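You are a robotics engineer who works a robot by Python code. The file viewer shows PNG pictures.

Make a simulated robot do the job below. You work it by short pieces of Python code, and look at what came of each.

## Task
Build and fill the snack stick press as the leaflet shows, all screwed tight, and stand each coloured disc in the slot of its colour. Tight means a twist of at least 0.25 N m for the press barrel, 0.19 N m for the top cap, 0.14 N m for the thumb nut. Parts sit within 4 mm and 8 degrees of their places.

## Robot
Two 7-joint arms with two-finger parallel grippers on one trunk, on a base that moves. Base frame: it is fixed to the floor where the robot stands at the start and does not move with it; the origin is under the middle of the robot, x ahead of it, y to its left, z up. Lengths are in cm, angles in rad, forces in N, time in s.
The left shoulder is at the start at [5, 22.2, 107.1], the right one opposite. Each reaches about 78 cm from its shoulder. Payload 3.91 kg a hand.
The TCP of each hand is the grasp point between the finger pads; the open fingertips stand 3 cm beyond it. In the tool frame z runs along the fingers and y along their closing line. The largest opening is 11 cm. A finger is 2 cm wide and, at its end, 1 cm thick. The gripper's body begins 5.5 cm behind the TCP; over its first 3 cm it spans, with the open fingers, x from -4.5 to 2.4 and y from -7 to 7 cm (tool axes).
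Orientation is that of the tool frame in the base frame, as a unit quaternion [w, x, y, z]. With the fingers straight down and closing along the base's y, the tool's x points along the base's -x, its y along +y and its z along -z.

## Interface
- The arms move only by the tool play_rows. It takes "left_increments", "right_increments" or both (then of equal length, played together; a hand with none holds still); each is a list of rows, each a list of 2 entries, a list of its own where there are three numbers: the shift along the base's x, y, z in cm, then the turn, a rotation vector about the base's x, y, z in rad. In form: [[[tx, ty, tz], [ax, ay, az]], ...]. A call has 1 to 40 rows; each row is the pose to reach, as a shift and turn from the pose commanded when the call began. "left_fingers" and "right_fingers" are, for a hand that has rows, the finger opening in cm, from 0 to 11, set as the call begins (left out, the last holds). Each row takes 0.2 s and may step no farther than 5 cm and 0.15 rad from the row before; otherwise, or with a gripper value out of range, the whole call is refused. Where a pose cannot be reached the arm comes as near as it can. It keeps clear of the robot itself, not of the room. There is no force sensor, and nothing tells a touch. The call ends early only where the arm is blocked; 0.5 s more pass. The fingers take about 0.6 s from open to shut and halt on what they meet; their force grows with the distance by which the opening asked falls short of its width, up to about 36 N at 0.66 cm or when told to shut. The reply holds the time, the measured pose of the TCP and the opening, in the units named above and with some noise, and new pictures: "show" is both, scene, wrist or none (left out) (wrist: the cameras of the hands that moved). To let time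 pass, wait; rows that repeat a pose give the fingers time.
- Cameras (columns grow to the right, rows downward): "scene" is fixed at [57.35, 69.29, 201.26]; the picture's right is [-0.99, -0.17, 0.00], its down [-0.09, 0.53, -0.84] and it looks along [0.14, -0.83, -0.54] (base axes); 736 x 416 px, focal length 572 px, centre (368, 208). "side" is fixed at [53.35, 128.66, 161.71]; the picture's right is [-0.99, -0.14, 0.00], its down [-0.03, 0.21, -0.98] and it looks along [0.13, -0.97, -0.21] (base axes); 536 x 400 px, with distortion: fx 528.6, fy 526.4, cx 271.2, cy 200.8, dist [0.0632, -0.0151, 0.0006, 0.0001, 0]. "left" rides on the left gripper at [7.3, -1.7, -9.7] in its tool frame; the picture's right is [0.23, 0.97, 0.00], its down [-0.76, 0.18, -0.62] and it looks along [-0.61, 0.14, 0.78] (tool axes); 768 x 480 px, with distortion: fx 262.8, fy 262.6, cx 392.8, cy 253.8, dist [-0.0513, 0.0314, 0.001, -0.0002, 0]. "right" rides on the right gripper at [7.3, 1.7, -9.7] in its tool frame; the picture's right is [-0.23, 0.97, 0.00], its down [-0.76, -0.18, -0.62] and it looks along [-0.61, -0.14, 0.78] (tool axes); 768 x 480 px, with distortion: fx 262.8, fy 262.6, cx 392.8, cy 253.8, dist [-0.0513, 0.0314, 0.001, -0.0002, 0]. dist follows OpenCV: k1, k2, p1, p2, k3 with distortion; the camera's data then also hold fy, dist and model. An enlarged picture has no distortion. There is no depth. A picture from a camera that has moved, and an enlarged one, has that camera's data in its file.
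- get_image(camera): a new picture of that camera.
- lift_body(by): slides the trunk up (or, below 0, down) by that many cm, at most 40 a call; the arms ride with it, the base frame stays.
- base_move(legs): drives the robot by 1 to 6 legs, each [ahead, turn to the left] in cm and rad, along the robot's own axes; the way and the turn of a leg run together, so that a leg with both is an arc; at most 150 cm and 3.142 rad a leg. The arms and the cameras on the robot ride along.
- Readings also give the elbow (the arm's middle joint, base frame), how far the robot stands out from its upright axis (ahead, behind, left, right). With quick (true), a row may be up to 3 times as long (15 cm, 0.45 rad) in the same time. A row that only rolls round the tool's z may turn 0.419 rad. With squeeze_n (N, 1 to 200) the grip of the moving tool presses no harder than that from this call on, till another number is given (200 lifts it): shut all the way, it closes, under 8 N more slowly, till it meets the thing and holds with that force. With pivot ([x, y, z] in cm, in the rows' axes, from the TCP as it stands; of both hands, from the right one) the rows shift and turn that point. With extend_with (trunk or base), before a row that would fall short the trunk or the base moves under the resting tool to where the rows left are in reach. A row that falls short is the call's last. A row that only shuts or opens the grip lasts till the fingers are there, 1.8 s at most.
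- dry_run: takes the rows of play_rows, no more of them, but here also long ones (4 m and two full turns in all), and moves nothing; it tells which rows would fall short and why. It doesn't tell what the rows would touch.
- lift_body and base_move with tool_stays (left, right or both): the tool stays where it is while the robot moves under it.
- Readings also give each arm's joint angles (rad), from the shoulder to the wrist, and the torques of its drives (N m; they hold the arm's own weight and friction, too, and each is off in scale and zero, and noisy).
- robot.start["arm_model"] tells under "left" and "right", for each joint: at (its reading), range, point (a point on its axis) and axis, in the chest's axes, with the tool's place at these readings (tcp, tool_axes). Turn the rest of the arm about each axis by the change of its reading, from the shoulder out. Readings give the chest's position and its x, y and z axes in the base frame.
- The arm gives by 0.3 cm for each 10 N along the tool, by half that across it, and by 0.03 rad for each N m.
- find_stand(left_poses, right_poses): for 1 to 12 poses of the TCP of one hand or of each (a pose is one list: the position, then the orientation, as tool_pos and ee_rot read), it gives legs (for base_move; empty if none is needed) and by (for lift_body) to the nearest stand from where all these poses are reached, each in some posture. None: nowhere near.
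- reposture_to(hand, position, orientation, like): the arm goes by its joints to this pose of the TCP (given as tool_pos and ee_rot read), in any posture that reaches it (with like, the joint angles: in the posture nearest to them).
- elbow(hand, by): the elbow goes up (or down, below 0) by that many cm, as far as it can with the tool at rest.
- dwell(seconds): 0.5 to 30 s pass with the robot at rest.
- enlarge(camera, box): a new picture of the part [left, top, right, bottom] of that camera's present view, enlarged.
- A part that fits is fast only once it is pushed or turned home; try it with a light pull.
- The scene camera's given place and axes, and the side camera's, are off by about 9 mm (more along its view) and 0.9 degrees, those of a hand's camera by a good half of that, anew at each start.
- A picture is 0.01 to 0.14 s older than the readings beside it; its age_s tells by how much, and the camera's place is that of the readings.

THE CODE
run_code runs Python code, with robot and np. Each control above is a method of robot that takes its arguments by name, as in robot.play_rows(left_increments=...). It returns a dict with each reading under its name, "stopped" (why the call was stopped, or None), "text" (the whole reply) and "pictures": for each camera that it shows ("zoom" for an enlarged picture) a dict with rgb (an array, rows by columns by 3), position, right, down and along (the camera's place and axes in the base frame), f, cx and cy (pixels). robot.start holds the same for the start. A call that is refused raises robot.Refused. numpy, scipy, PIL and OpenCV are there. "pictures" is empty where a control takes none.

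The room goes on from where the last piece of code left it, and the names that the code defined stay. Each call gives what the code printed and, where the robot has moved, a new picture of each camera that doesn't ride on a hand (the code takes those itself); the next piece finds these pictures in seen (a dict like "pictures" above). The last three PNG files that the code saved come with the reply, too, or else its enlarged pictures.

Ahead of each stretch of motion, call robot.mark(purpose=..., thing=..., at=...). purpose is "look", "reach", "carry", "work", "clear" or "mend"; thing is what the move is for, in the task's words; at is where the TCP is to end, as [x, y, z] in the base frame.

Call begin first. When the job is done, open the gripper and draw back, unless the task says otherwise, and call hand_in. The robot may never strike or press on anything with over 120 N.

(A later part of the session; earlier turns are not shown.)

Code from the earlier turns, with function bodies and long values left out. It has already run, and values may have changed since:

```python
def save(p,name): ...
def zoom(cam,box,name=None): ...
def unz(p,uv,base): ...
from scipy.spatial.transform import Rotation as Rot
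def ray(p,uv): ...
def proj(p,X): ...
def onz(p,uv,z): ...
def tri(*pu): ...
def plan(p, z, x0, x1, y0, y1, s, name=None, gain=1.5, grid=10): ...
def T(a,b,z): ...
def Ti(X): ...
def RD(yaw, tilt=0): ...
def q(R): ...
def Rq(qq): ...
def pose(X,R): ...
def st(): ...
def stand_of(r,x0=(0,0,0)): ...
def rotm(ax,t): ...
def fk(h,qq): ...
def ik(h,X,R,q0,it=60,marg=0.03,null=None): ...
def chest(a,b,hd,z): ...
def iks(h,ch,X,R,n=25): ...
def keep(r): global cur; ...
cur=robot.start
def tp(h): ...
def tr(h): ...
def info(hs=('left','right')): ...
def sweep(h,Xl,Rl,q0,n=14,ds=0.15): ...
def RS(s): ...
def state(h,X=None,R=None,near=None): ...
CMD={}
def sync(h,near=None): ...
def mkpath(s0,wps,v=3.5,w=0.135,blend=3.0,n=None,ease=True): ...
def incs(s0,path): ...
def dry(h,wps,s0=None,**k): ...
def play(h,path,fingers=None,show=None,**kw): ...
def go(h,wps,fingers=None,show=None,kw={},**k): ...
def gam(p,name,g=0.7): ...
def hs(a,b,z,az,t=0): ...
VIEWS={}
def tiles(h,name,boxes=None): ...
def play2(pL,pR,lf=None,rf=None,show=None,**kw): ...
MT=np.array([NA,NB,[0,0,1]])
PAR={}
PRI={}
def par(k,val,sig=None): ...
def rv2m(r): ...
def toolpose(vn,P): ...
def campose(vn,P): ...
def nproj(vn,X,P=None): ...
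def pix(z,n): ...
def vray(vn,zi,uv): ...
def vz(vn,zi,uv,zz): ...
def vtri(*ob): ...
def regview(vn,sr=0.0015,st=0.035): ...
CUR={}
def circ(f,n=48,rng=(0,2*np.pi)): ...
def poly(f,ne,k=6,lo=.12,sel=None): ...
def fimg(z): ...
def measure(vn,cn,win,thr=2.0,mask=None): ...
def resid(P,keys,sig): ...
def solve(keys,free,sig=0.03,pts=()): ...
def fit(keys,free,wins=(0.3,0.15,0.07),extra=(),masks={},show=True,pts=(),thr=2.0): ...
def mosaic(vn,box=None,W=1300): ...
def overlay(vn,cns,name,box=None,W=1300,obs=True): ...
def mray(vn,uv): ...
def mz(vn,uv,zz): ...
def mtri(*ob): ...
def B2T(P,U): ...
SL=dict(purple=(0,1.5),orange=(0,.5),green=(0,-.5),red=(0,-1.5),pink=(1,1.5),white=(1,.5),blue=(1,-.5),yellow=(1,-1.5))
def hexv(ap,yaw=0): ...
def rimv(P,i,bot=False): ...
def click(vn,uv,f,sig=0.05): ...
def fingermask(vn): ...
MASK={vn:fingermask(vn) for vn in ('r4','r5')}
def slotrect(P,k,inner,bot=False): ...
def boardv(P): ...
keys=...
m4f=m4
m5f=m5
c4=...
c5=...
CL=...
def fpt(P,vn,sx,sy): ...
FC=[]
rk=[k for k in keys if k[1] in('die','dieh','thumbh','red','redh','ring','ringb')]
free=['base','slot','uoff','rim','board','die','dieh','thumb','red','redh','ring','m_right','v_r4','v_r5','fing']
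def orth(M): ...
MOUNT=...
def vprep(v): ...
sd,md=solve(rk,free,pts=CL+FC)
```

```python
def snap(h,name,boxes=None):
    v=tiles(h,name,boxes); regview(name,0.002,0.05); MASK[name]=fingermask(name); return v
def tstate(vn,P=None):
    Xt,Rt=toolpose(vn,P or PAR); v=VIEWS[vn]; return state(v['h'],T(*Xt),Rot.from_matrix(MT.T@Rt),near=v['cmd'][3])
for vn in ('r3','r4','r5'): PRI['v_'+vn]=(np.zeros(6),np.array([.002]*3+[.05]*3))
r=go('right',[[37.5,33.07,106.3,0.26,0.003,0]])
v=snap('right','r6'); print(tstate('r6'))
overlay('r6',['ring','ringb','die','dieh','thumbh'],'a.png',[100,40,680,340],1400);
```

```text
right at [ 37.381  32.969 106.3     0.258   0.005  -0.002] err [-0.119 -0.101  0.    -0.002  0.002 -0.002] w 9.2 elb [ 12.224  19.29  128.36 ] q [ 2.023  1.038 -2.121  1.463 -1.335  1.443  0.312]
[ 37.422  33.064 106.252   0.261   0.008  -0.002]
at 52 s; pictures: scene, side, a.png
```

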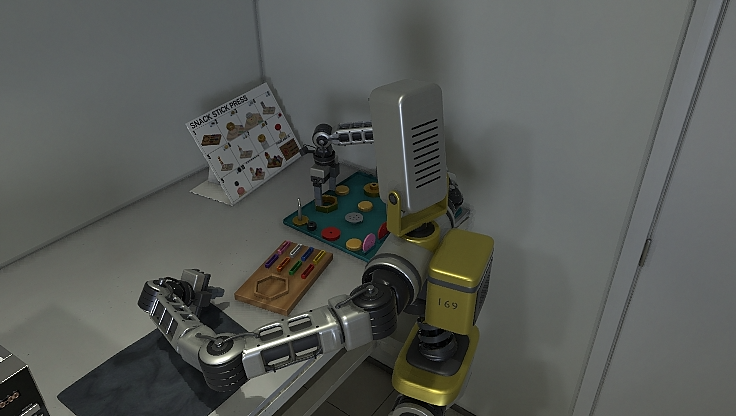

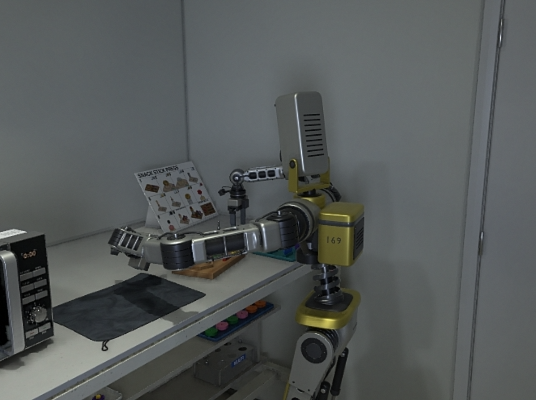

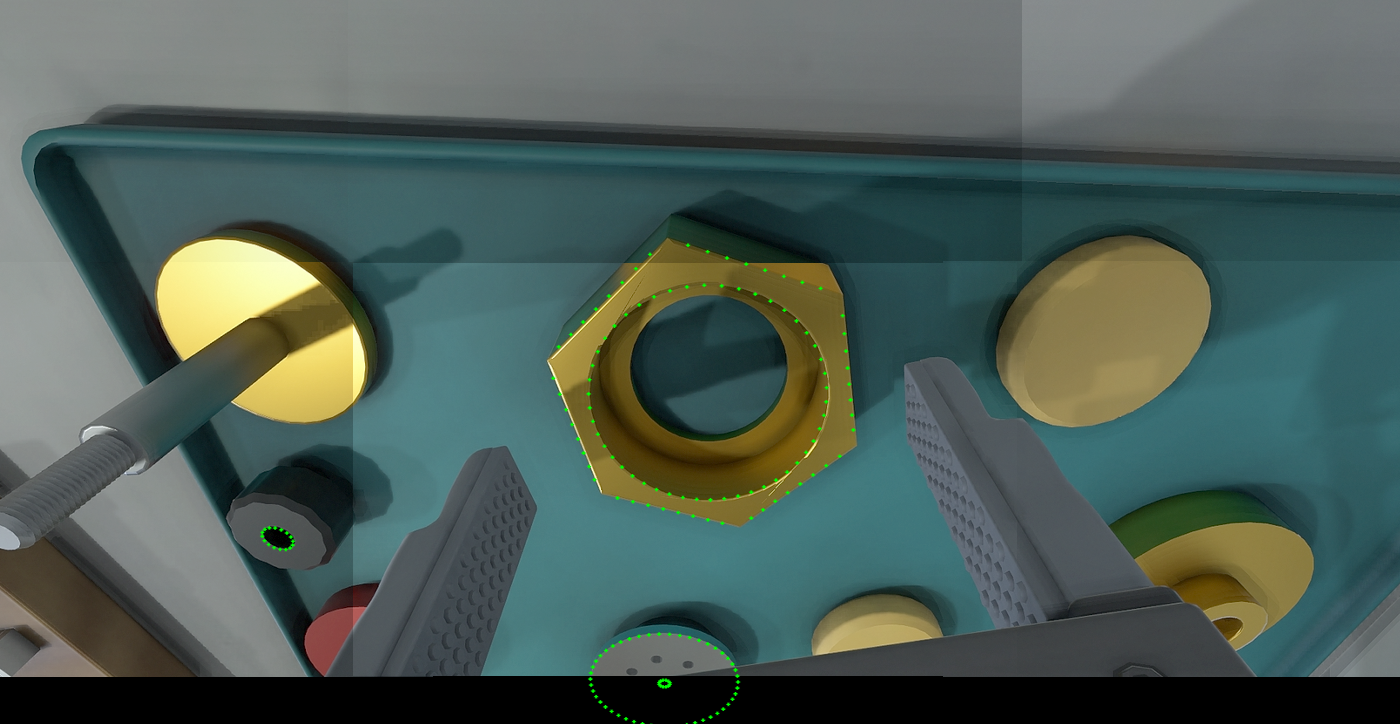

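```python
overlay('r5',[],'a.png',[-40,70,620,340],1600)
print('tip',mtri(('r5',(568,304)),('r6',(4,537))),'shoulder',mtri(('r5',(622,261)),('r6',(113,451))),'capTop',mtri(('r5',(1443,437)),('r6',(1222,631))))
tip=mtri(('r5',(568,304)),('r6',(4,537)))[0]
par('plun',[tip[0],tip[1],100.1,2.5]); CUR['plun']=circ(lambda P:P['plun'])
par('ptip',[tip[2],0.3]); CUR['ptip']=circ(lambda P:np.r_[P['plun'][:2],P['ptip']],16)
sh=mtri(('r5',(622,261)),('r6',(113,451)))[0]; par('psh',[sh[2],0.55]); CUR['psh']=circ(lambda P:np.r_[P['plun'][:2],P['psh']],16)
c=mz('r6',(1108,335),100.75); par('p3',[c[0],c[1],100.75,2.15]); CUR['p3']=circ(lambda P:P['p3'])
c=mz('r5',(1180,473),100.75); par('p2',[c[0],c[1],100.75,2.15]); CUR['p2']=circ(lambda P:P['p2'])
ct=mtri(('r5',(1443,437)),('r6',(1222,631)))[0]; par('cap',[ct[0],ct[1],101.3,3.35]); CUR['cap']=circ(lambda P:P['cap'])
par('ringl',[100.0,2.3]); CUR['ringl']=circ(lambda P:np.r_[P['ring'][:2],P['ringl']])
nc=['plun','ptip','psh','p3','p2','cap','ringl']
overlay('r5',nc,'a.png',[100,40,680,340],1400); overlay('r6',nc,'b.png',[100,40,680,340],1400);
```

```text
tip (array([ 38.18 ,  44.764, 108.111]), [0.04, 0.04]) shoulder (array([ 38.337,  44.601, 105.725]), [0.02, 0.02]) capTop (array([ 30.81 ,  16.491, 102.798]), [0.02, 0.02])
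at 52 s; pictures: a.png, b.png
```

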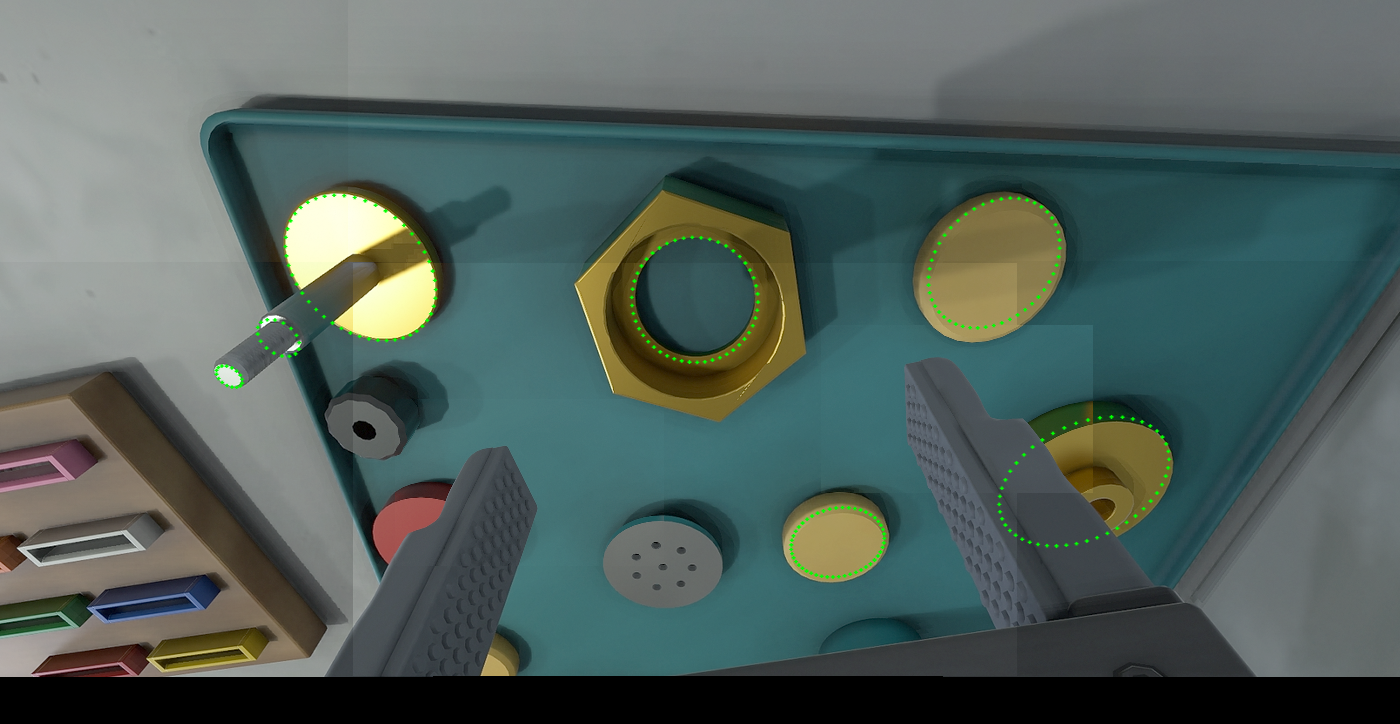

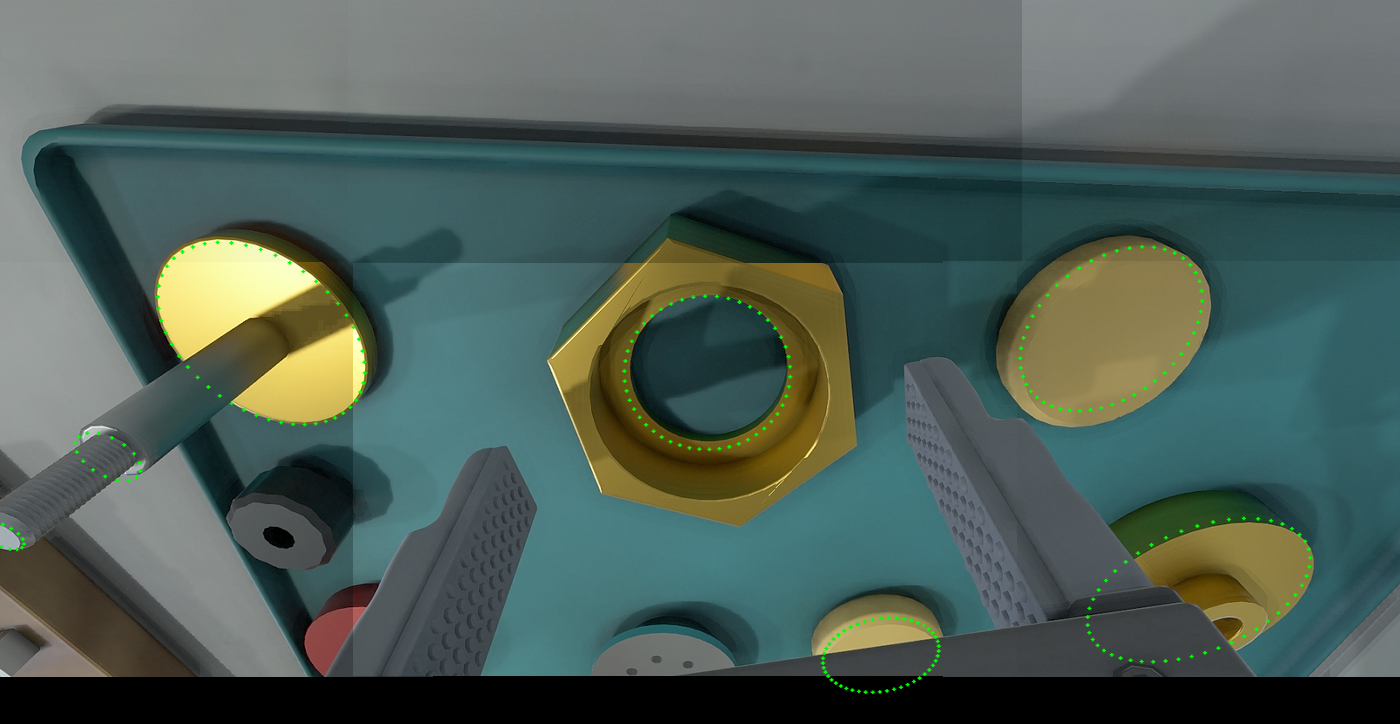

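```python
par('ringl',[99.85,2.2]); PAR['plun'][:2]=[38.3,44.65]
par('ring',PAR['ring']); PRI.pop('ring',None)
k2=[(vn,c) for vn in ('r5','r6') for c in ('plun','ptip','ringl','cap','ring','ringb','thumbh')]+[('r6','die')]
fit([k for k in k2 if k[1] in('plun','ptip','ringl','cap')],['plun','ptip','ringl','cap'],wins=(0.25,0.15),masks=MASK,show=False)
rk=list(dict.fromkeys(rk+k2))
free=['base','slot','uoff','rim','board','die','dieh','thumb','red','redh','ring','ringl','plun','ptip','cap','m_right','v_r4','v_r5','v_r6','fing']
fit(rk,free,wins=(0.12,0.06),masks=MASK,pts=CL+FC)
overlay('r6',['plun','ptip','ringl','cap','ring','ringb','thumbh','die'],'b.png',[100,40,680,340],1400);
print(tstate('r6'))
```

```text
median resid 0.003 n 676
  base [ 21.2901  74.5062   0.2266 101.3983] +- [0.132 0.13  0.002 0.149]
  slot [ -9.584  -16.3552   3.7847   2.6958   0.5615   0.3      1.1527] +- [0.063 0.078 0.012 0.01  0.004 0.1   0.029]
  uoff [0.026  0.0499] +- [0.024 0.067]
  rim [3.4819 4.3971 0.9077] +- [0.032 0.028 0.044]
  board [  7.8505   5.8    -20.2933] +- [0.062 0.5   0.105]
  die [ 25.0922  34.191  100.9018   2.8425] +- [0.102 0.044 0.145 0.01 ]
  dieh [0.2099] +- [0.013]
  thumb [ 32.6866  45.6502 101.6863   0.4255] +- [0.089 0.042 0.143 0.009]
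  red [ 25.8147  44.7119 100.7093   2.8951] +- [0.101 0.049 0.179 0.017]
  redh [0.4468] +- [0.013]
  ring [ 37.5808  32.9962 101.7086   0.2594   3.5913   3.0345] +- [0.098 0.039 0.178 0.007 0.025 0.022]
  ringl [99.9033  2.1843] +- [0.187 0.016]
  plun [ 38.3218  44.6281 100.2922   2.4693] +- [0.093 0.079 0.184 0.017]
  ptip [108.284    0.2955] +- [0.148 0.011]
  cap [ 30.4059  16.2554 101.2415   3.5069] +- [0.204 0.333 0.334 0.135]
  m_right [-0.0005  0.0057 -0.0033 -0.0432 -0.3001 -0.4981] +- [0.002 0.002 0.002 0.041 0.034 0.137]
  v_r4 [ 0.0015  0.0005  0.0007  0.0458  0.0172 -0.0131] +- [0.001 0.002 0.001 0.046 0.046 0.041]
  v_r5 [-0.0006 -0.0009  0.0008 -0.0326 -0.0307  0.001 ] +- [0.001 0.002 0.001 0.035 0.035 0.035]
  v_r6 [ 0.      0.0006  0.0003 -0.0132  0.0135  0.0121] +- [0.002 0.002 0.001 0.035 0.035 0.039]
  fing [0.9647 0.063 ] +- [0.017 0.045]
[ 37.409  33.078 106.264   0.261   0.007  -0.002]
at 52 s; pictures: b.png
```

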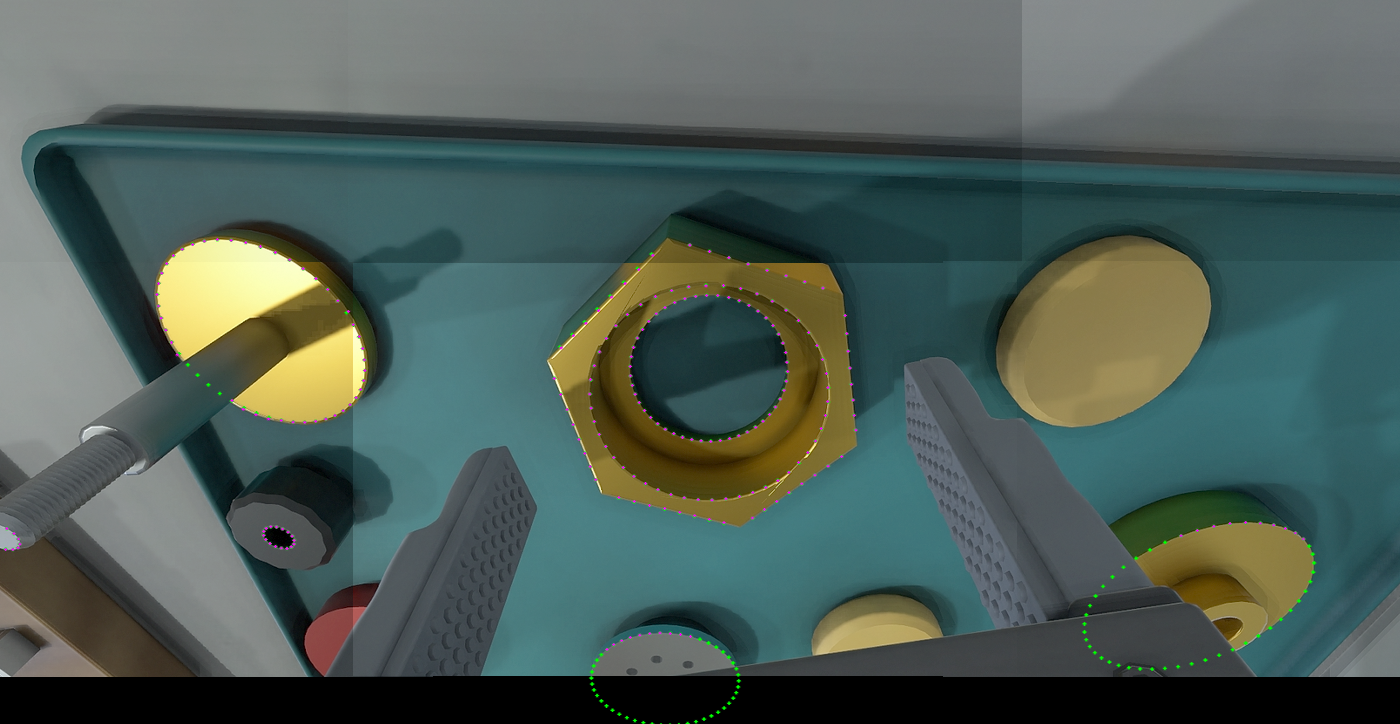

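```python
g=[37.66,33.0,103.95,0.259,-0.001,0.001]
go('right',[g],n=2)
play('right',[g],fingers=0,squeeze_n=25)
v=snap('right','r7',[[240,120,560,320],[270,200,370,270],[430,170,530,240],[0,100,272,270],[496,100,768,270]]); print(tstate('r7'))
overlay('r7',['ring','ringb','ringl'],'a.png',[240,120,560,320],1300);
```

```text
right at [ 37.511  32.978 103.93    0.258  -0.001   0.004] err [-0.149 -0.022 -0.02  -0.001 -0.     0.003] w 9.2 elb [ 12.635  19.541 127.36 ] q [ 1.972  1.035 -2.124  1.45  -1.34   1.396  0.302]
right at [ 37.507  32.987 103.93    0.258  -0.001   0.004] err [-0.153 -0.013 -0.02  -0.001 -0.     0.003] w 7.13 elb [ 12.635  19.541 127.36 ] q [ 1.972  1.035 -2.124  1.45  -1.342  1.395  0.302]
[ 37.488  32.951 104.03    0.262  -0.      0.003]
at 53 s; pictures: scene, side, a.png
```

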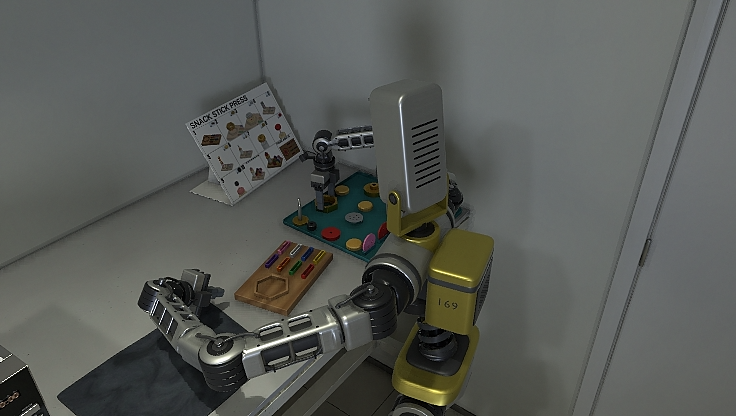

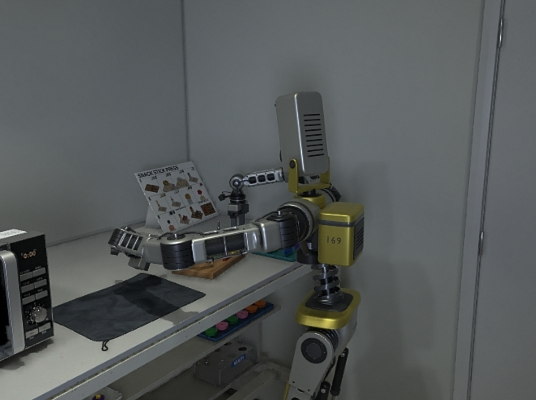

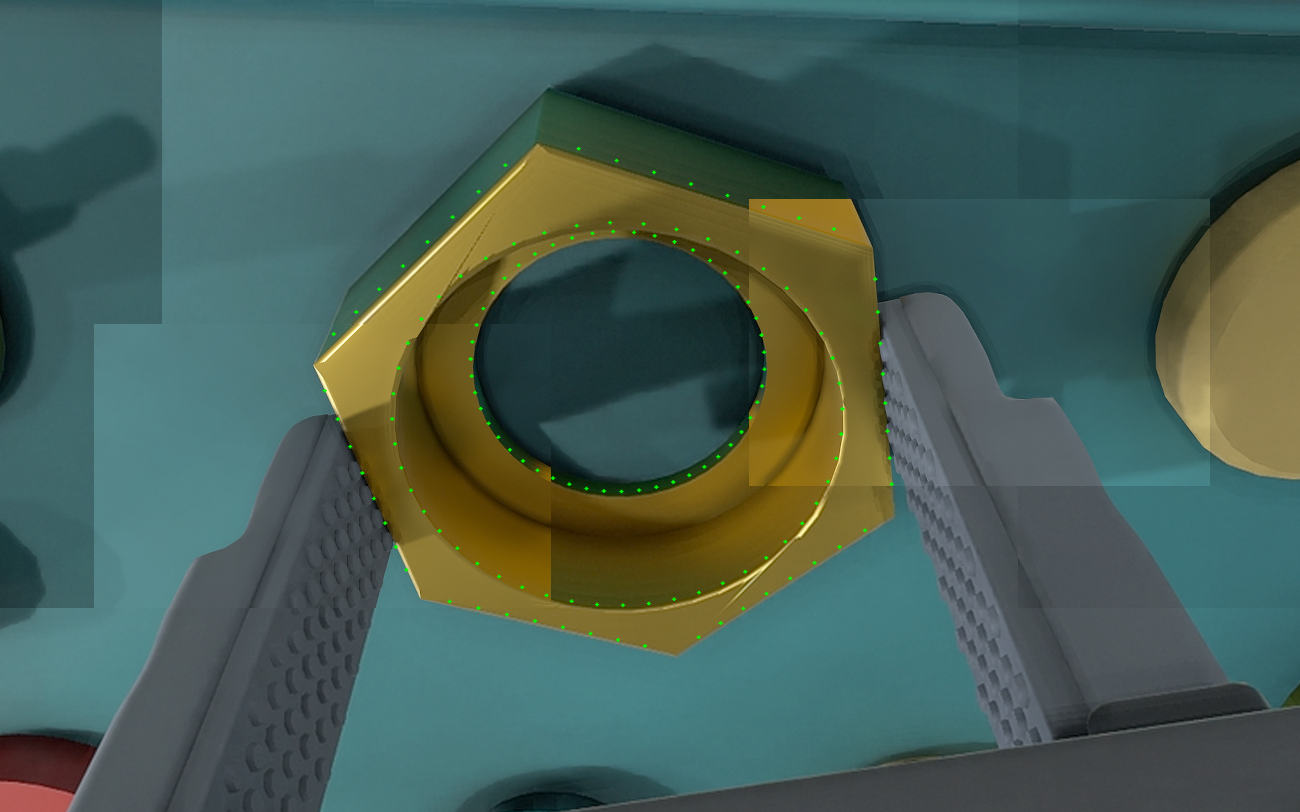

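```python
robot.mark(purpose='carry',thing='hex ring',at=[float(x) for x in T(21.3,74.5,105.8)])
wp=[[37.0,33.3,114.5,0.259,0,0],[27,58,115,0.24,0,0],[21.4,74.5,111.5,0.227,0,0]]
dry('right',wp,blend=5)
go('right',wp,blend=5)
v=snap('right','r8',[[250,60,540,240],[250,150,540,330],[480,60,768,240],[480,150,768,330],[100,100,380,280]]); print(tstate('r8'))
bc=[f's0_{k}' for k in SL]+['rim_in','rim_out','board']
overlay('r8',bc,'a.png',[200,60,768,330],1600);
```

```text
17 rows: every row is in reach
right at [ 21.309  74.421 111.45    0.226  -0.003   0.001] err [-0.091 -0.079 -0.05  -0.001 -0.003  0.001] w 7.12 elb [ 17.599  46.378 135.15 ] q [ 2.053  0.051 -1.887  1.457 -1.045  1.37   1.276]
[ 21.324  74.466 111.493   0.223  -0.003   0.002]
at 57 s; pictures: scene, side, a.png
```

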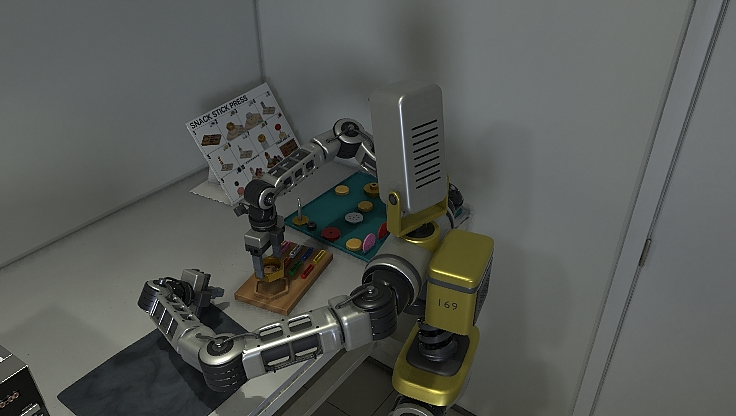

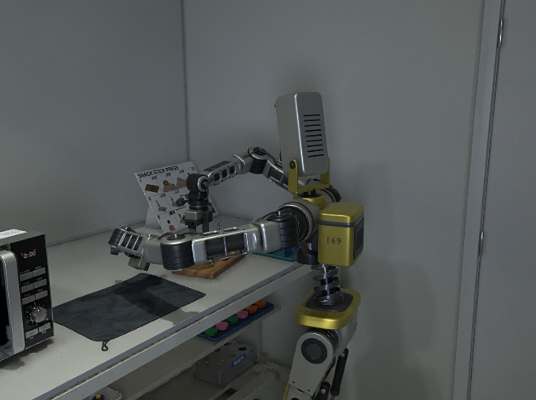

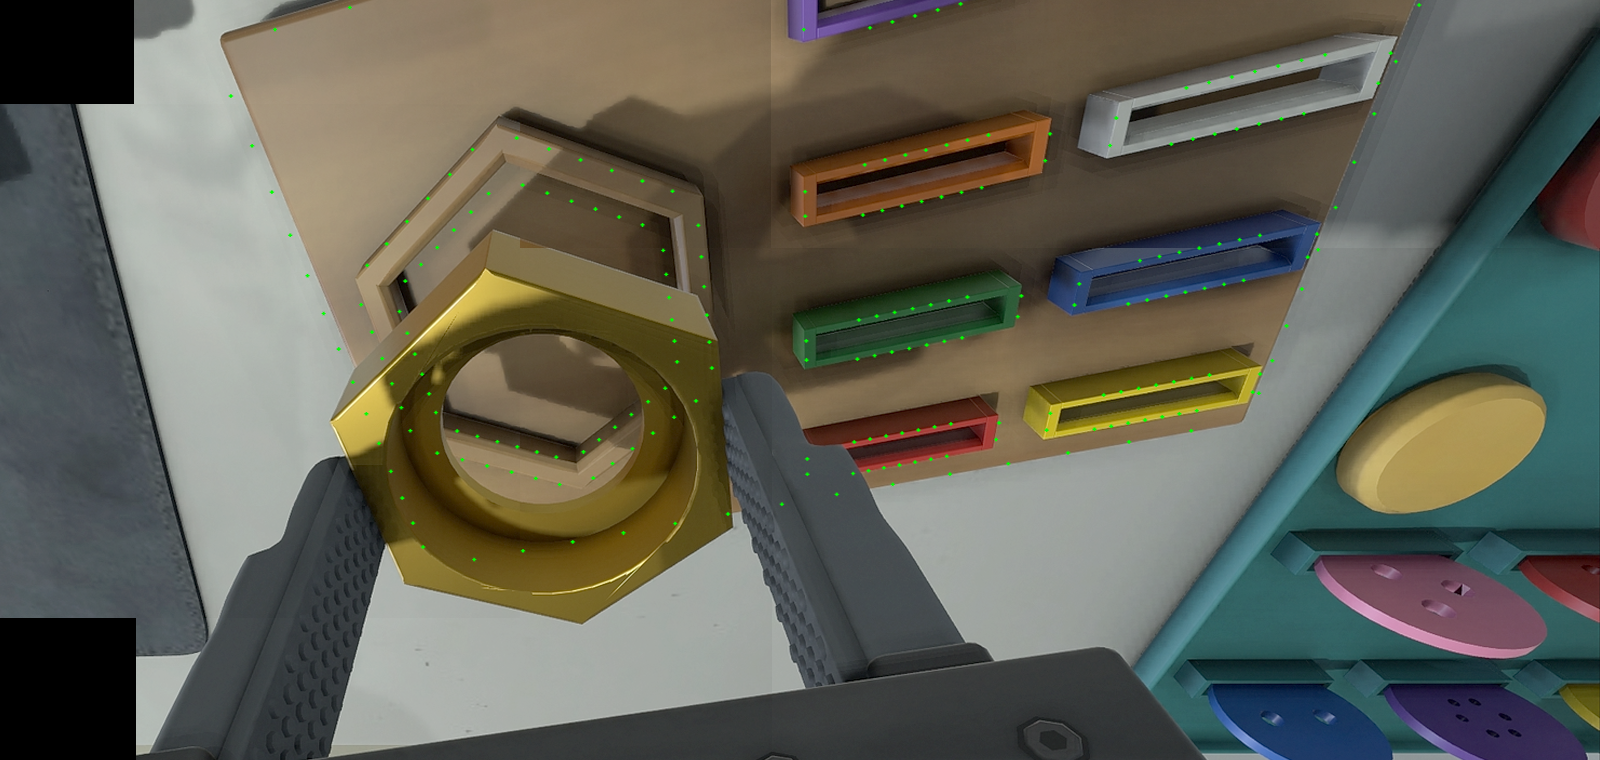

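```python
m8=VIEWS['r8']['mos']
VIEWS['r8']['z']+=[zoom('right',[310,85,470,185]),zoom('right',[340,170,460,245]),zoom('right',[250,0,540,180])]
m8z=overlay('r8',[],'a.png',[300,80,480,260],1200)
m5=overlay('l5',[],'b.png',[270,110,500,330],1200)
zoom('scene',[225,230,335,320],'c.png');
```

```text
at 57 s; pictures: a.png, b.png, c.png
```

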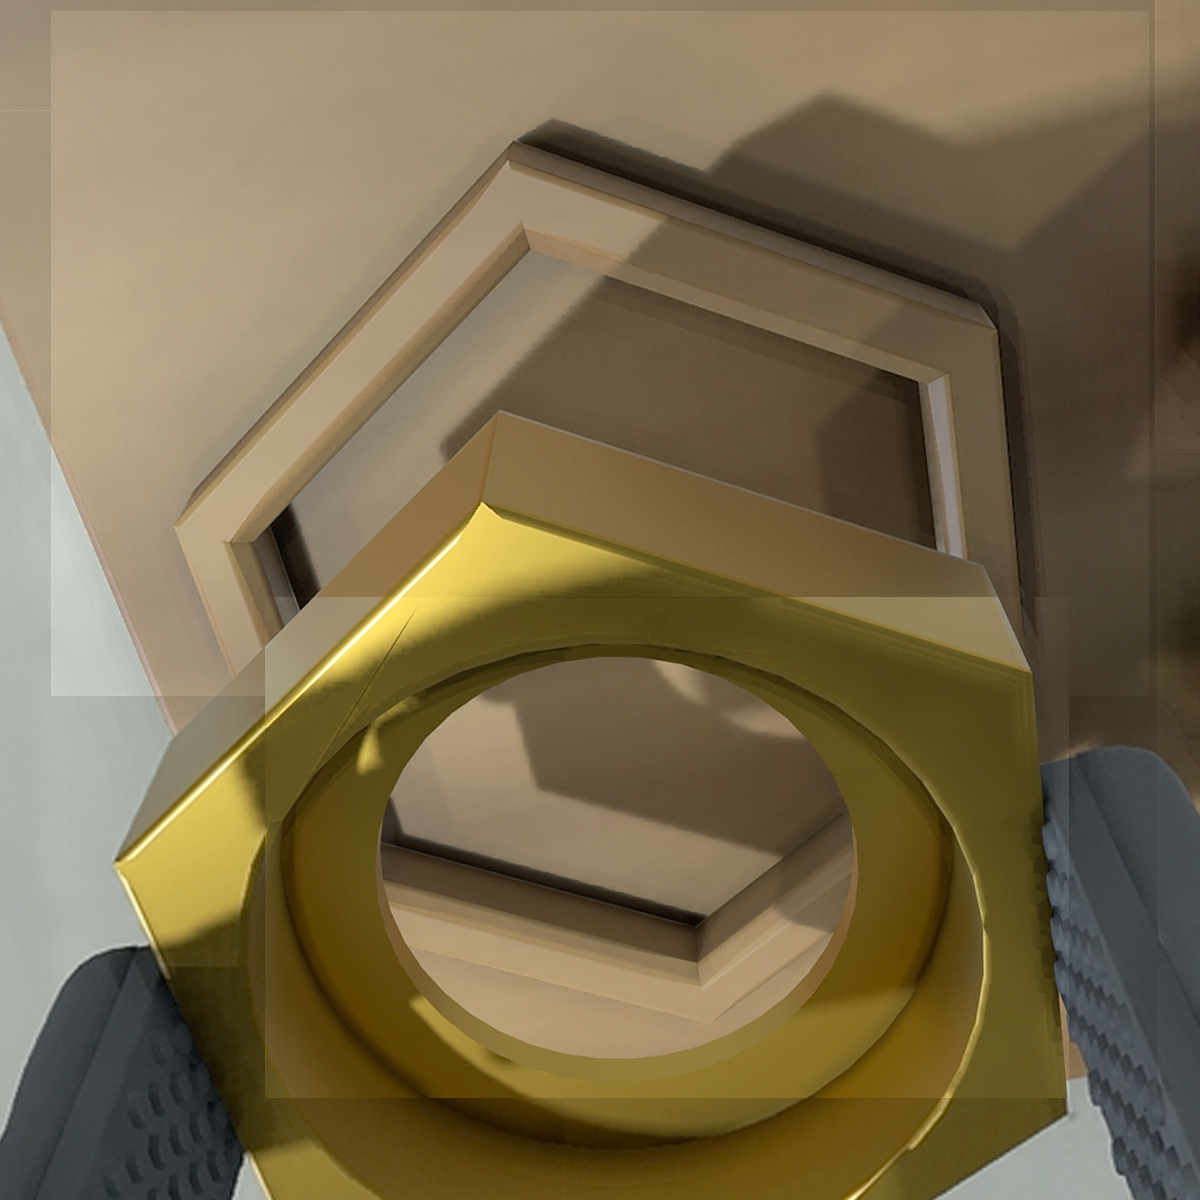

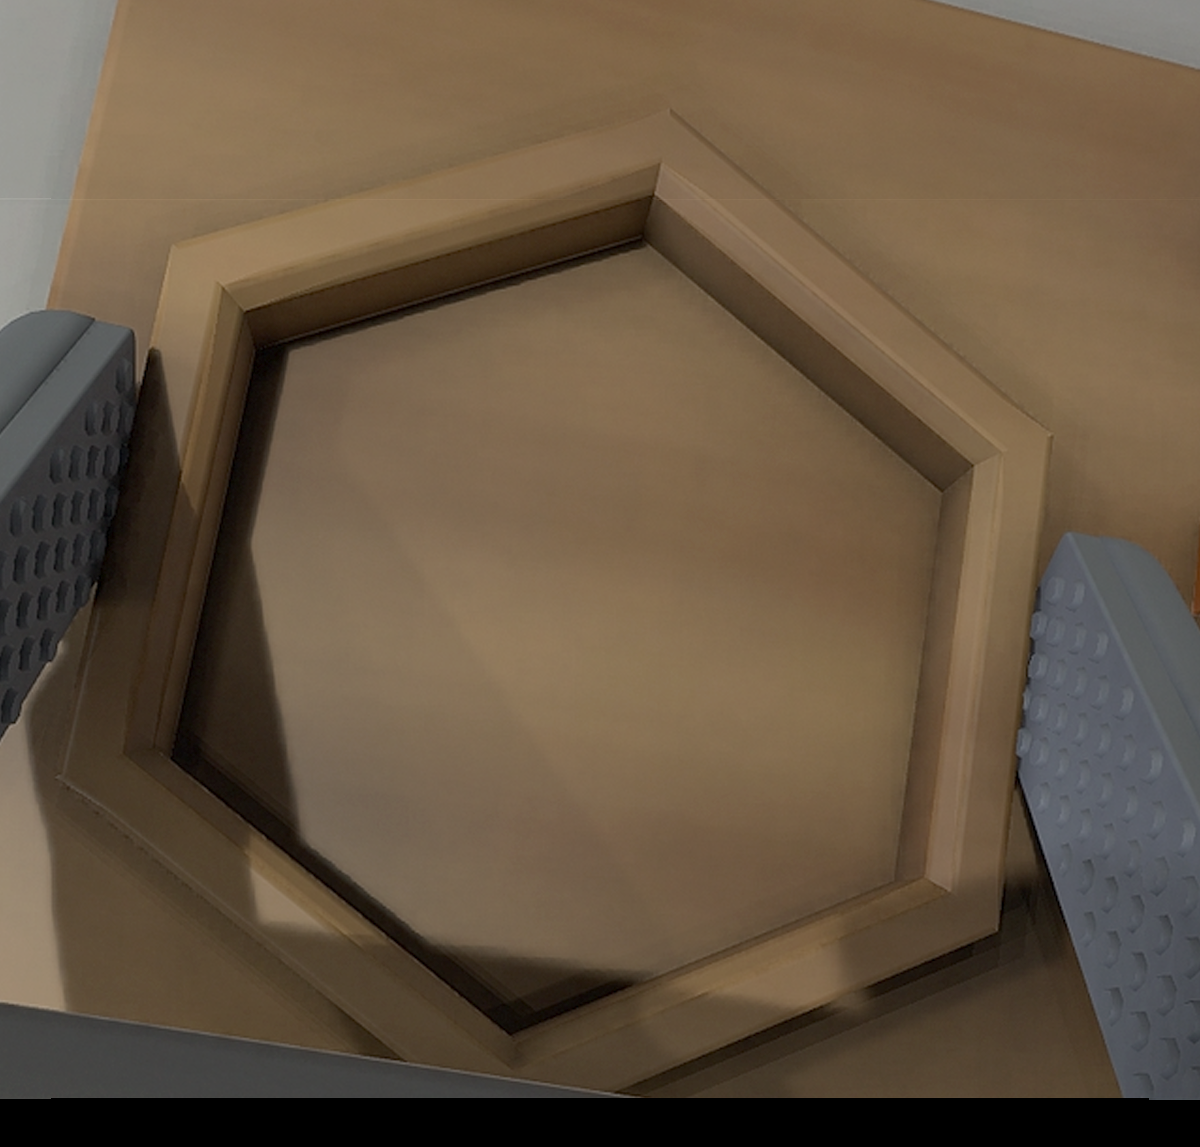

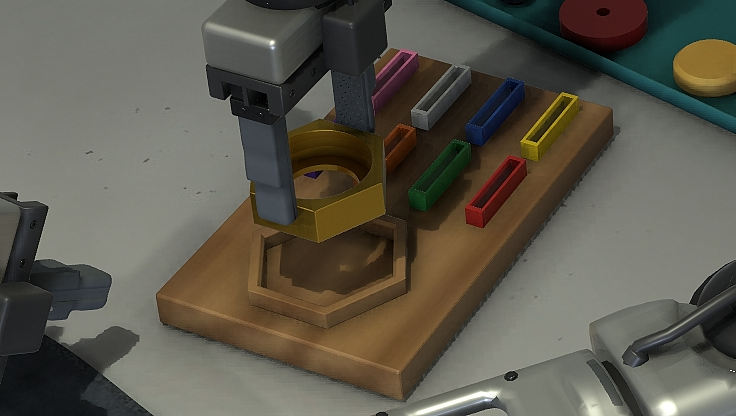

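```python
par('rim',[3.85,4.39,1.1],[.2,.2,.2]); par('rim2',[3.65,0.8],[.2,.3])
def rim2v(P,z=None): return B2T(P,np.c_[hexv(P['rim2'][0]),np.full(6,P['rim2'][1] if z is None else z)])
CL=CL[:60]+CL[66:]
VIEWS['r8']['mos']=m8z
for i,u in {0:(510,160),1:(175,526),5:(997,328),3:(712,1022)}.items(): CL.append(click('r8',u,lambda P,i=i:rimv(P,1)[i],0.025))
for i,u in {0:(523,222),1:(224,541),5:(949,374),3:(701,987)}.items(): CL.append(click('r8',u,lambda P,i=i:rimv(P,0)[i],0.025))
for i,u in {0:(531,249),5:(929,382),3:(698,961),1:(256,543)}.items(): CL.append(click('r8',u,lambda P,i=i:rim2v(P)[i],0.03))
CL.append(click('r8',(703,924),lambda P:rim2v(P,0)[3],0.05))
VIEWS['r8']['mos']=m8
c8=dict(orange=[(805,176),(1051,118),(1042,174),(804,227)],white=[(1120,99),(1398,38),(1381,100),(1111,157)],green=[(805,326),(1022,283),(1016,325),(806,368)],blue=[(1080,274),(1320,224),(1306,268),(1073,315)],yellow=[(1051,404),(1262,366),(1252,402),(1045,439)])
for k,us in c8.items():
    for i,u in enumerate(us): CL.append(click('r8',u,lambda P,k=k,i=i:slotrect(P,k,0)[i],0.04))
CL+=[click('r8',(220,42),lambda P:boardv(P)[0],.1),click('r8',(1244,423),lambda P:boardv(P)[2],.1)]
FLIP=np.diag([1.,-1,-1])
def hframe(P,vn,key):
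    Xt,Rt=toolpose(vn,P); h=P[key]; return Xt+Rt@h[:3],Rt@FLIP@rv2m(h[3:6])
def H2T(P,vn,key,U):
    o,R=hframe(P,vn,key); return o+np.atleast_2d(U)@R.T
def hcirc(key,f,n=48,rng=(0,2*np.pi)):
    def g(P,t,vn):
        z,r=f(P); th=rng[0]+t*(rng[1]-rng[0]); return H2T(P,vn,key,np.stack([r*np.cos(th),r*np.sin(th),z+0*t],1))
    return (g,(np.arange(n)+.5)/n)
def hpoly(key,f,ne,k=6,lo=.12,sel=None):
    g0,t=poly(f,ne,k,lo,sel); return (lambda P,t,vn:H2T(P,vn,key,g0(P,t,vn)),t)
par('hring',[0.08,0,2.25,0,0,0],[1,.3,.5,.03,.03,.03]); par('ringh',[2.1],0.2)
CUR['hring']=hpoly('hring',lambda P:np.c_[hexv(P['ring'][4]),np.zeros(6)],6,8)
CUR['hringbot']=hpoly('hring',lambda P:np.c_[hexv(P['ring'][4]),np.full(6,-P['ringh'][0])],6,8,sel=[0,5])
CUR['hringb']=hcirc('hring',lambda P:(0,P['ring'][5])); CUR['hringl']=hcirc('hring',lambda P:(P['ringl'][0]-P['ring'][2],P['ringl'][1]))
hk=[('r8',c) for c in ('hring','hringbot','hringb','hringl')]
fit(hk,['hring','ringh'],wins=(0.2,0.1,0.05))
free=['base','slot','uoff','rim','rim2','board','die','dieh','thumb','red','redh','ring','ringl','plun','ptip','cap','m_right','v_r4','v_r5','v_r6','v_r8','fing','hring','ringh']
sd,md=solve(rk+hk,free,pts=CL+FC)
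for f in free: print(f,np.array2string(PAR[f],precision=4),sd[f])
print(np.round([np.linalg.norm(f(PAR)) for f in CL+FC],1)); print(tstate('r8'))
o,Rr=hframe(PAR,'r8','hring'); print('ring top',o,'bottom',o-Rr[:,2]*PAR['ringh'][0],'axis',Rr[:,2],'yaw',np.arctan2(Rr[1,0],Rr[0,0]))
overlay('r8',bc+[k[1] for k in hk],'a.png',[250,60,600,300],1500);
```

```text
median resid 0.006 n 159
  hring [ 0.0059 -0.0125  2.3214 -0.005   0.0032 -0.0002] +- [0.016 0.011 0.031 0.007 0.006 0.008]
  ringh [2.1911] +- [0.072]
base [ 21.4129  74.3784   0.2249 101.3848] [0.095 0.05  0.002 0.126]
slot [ -9.3996 -16.1806   3.7866   2.6967   0.5617   0.3      1.1773] [0.026 0.031 0.007 0.006 0.003 0.1   0.028]
uoff [-0.009  -0.0152] [0.038 0.056]
rim [3.8988 4.3846 1.1085] [0.022 0.024 0.082]
rim2 [3.6692 0.9001] [0.021 0.087]
board [  7.8625   5.7247 -20.0792] [0.046 0.106 0.062]
die [ 25.0721  34.2113 100.8833   2.8435] [0.088 0.038 0.125 0.008]
dieh [0.2098] [0.013]
thumb [ 32.6914  45.6617 101.6831   0.4259] [0.08  0.034 0.125 0.009]
red [ 25.815   44.7368 100.7083   2.8952] [0.086 0.04  0.163 0.016]
redh [0.4468] [0.013]
ring [ 37.5691  32.9964 101.684    0.258    3.5928   3.0369] [0.093 0.038 0.162 0.007 0.024 0.02 ]
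ringl [99.886   2.1876] [0.17  0.015]
plun [ 38.3361  44.6198 100.3054   2.4684] [0.088 0.077 0.171 0.016]
ptip [108.2846   0.2956] [0.138 0.011]
cap [ 30.3597  16.2277 101.1788   3.4987] [0.198 0.333 0.328 0.135]
m_right [-0.0009  0.004  -0.0035 -0.0133 -0.3067 -0.4939] [0.002 0.002 0.001 0.029 0.032 0.132]
v_r4 [ 0.0012 -0.0002 -0.0002  0.0539  0.0309  0.0044] [0.001 0.002 0.001 0.034 0.035 0.032]
v_r5 [-0.0012 -0.0008  0.0002 -0.0335 -0.0349 -0.0052] [0.001 0.001 0.001 0.035 0.035 0.034]
v_r6 [-0.0003  0.0007 -0.0002 -0.0161  0.015   0.0048] [0.002 0.002 0.001 0.034 0.035 0.036]
v_r8 [ 0.0013  0.0005  0.0019 -0.0043 -0.0111 -0.0041] [0.002 0.002 0.001 0.044 0.046 0.042]
fing [0.9644 0.0624] [0.017 0.044]
hring [-0.001  -0.01    2.3332 -0.004   0.0025 -0.0009] [0.087 0.026 0.14  0.007 0.006 0.008]
ringh [2.1892] [0.077]
[0.5 1.3 0.7 0.5 0.7 0.8 2.1 0.4 0.7 0.6 0.5 1.  0.9 1.2 0.8 0.6 0.8 2.6 0.9 0.4 0.4 1.1 0.7 0.8 0.5 0.6 0.5 1.2 1.  0.6 0.4 1.  0.9 0.6 0.3 1.  0.  1.1 2.4
 0.7 0.1 1.  0.9 0.7 1.4 1.5 0.3 0.8 0.6 1.3 0.4 0.3 1.5 0.9 0.3 1.1 0.6 1.9 1.2 0.8 0.2 0.8 0.6 0.6 0.6 0.9 0.7 0.9 1.2 1.8 0.8 0.1 0.7 0.1 1.  1.9 0.7 1.
 1.2 0.5 1.8 1.2 3.7 1.8 2.4 1.1 0.8 0.5 1.7 2.3 1.  0.4 0.8 1.8 1.7 0.7 0.2 0.5 0.2 0.6 0.2 0.8 0.5 0.9 0.2 1.2]
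[ 21.32   74.455 111.489   0.225  -0.004   0.003]
ring top [ 21.308  74.471 109.156] bottom [ 21.297  74.468 106.967] axis [0.005 0.002 1.   ] yaw 0.22422012781228692
at 57 s; pictures: a.png
```

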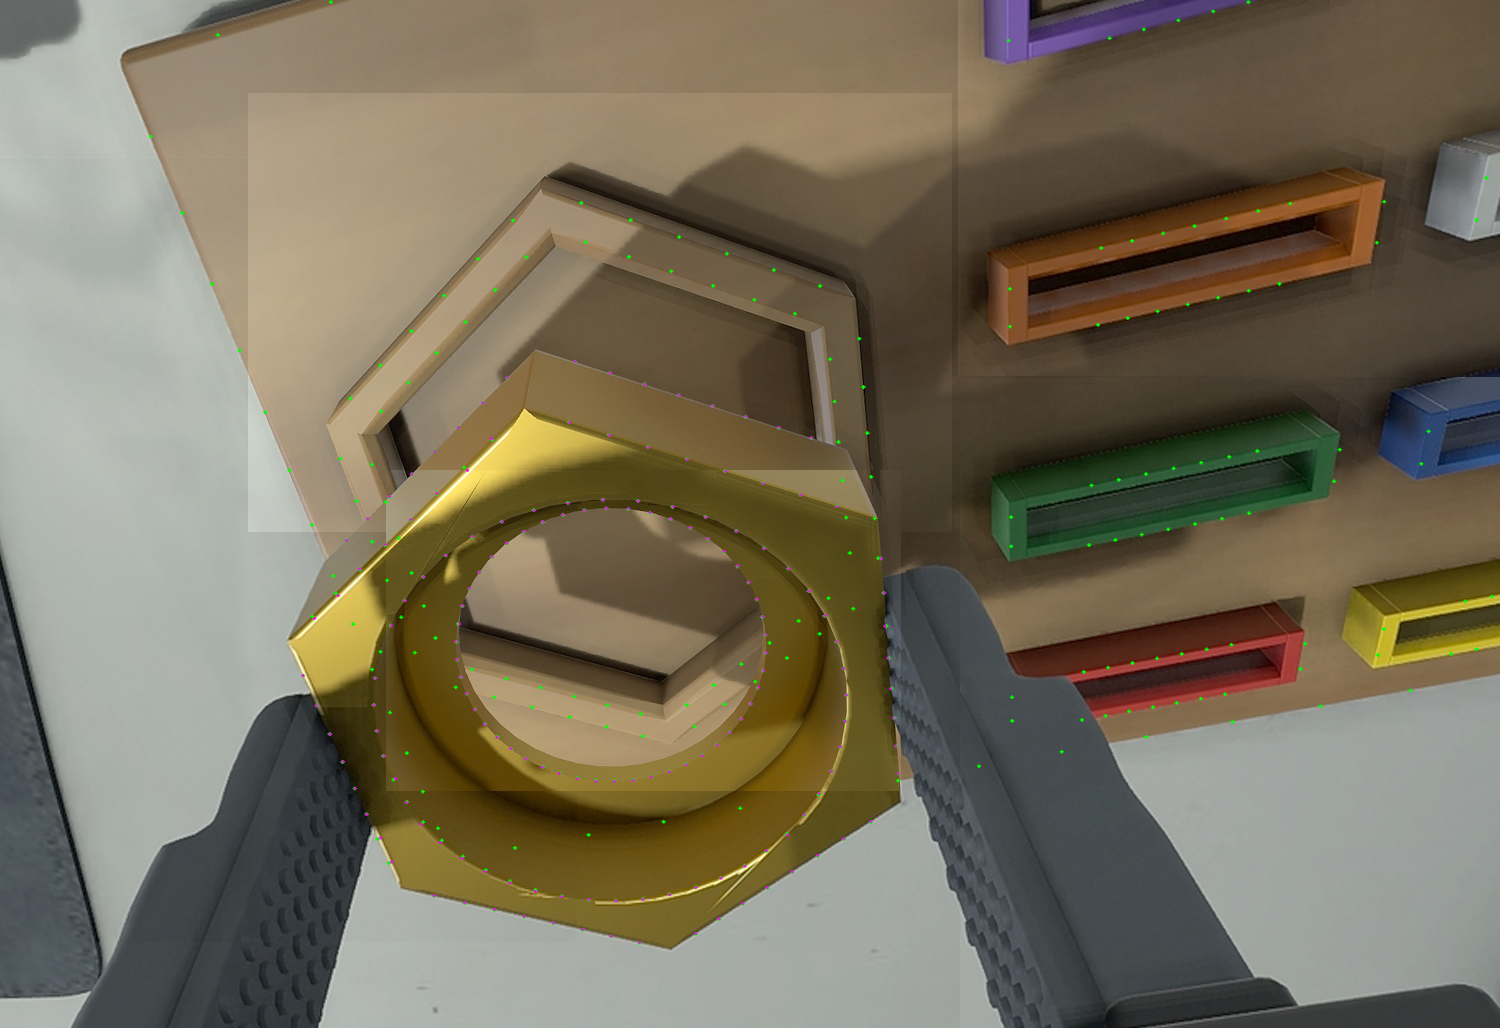

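```python
s=CMD['right'].copy(); s[0]+=0.11; s[1]-=0.09; s[4]+=0.003; s[5]-=0.001
def atz(s,z): t=np.array(s,float).copy(); t[2]=z; return t
play('right',[atz(s,z) for z in (110.2,108.4,107.4,106.8,106.3,105.95,105.8)]); info(['right'])
v=snap('right','r9',[[250,100,540,330],[480,100,768,330]]); print(tstate('r9'))
overlay('r9',bc+[k[1] for k in hk],'a.png',[250,100,600,330],1300,obs=False); zoom('scene',[235,255,315,315],'b.png');
```

```text
right at [ 21.443  74.354 105.8     0.228  -0.003   0.001] err [-0.067 -0.056  0.     0.001 -0.006  0.002] w 7.12 elb [ 18.748  46.674 132.69 ] q [ 1.965  0.044 -1.953  1.497 -1.127  1.265  1.306]
t 59.0 robot [-18.114  60.305] 12.7 chest z 122.01 out [61.8, 29.3, 49.4, 29.3]
right [ 21.443  74.354 105.8  ] w 7.12 q [ 1.965  0.044 -1.953  1.497 -1.127  1.265  1.306] elb [ 18.748  46.674 132.69 ] tq [11.69  1.51  4.77 -1.62 -0.2  -0.11  0.06]
[ 21.321  74.268 105.895   0.227  -0.001   0.002]
at 59 s; pictures: scene, side, a.png, b.png
```

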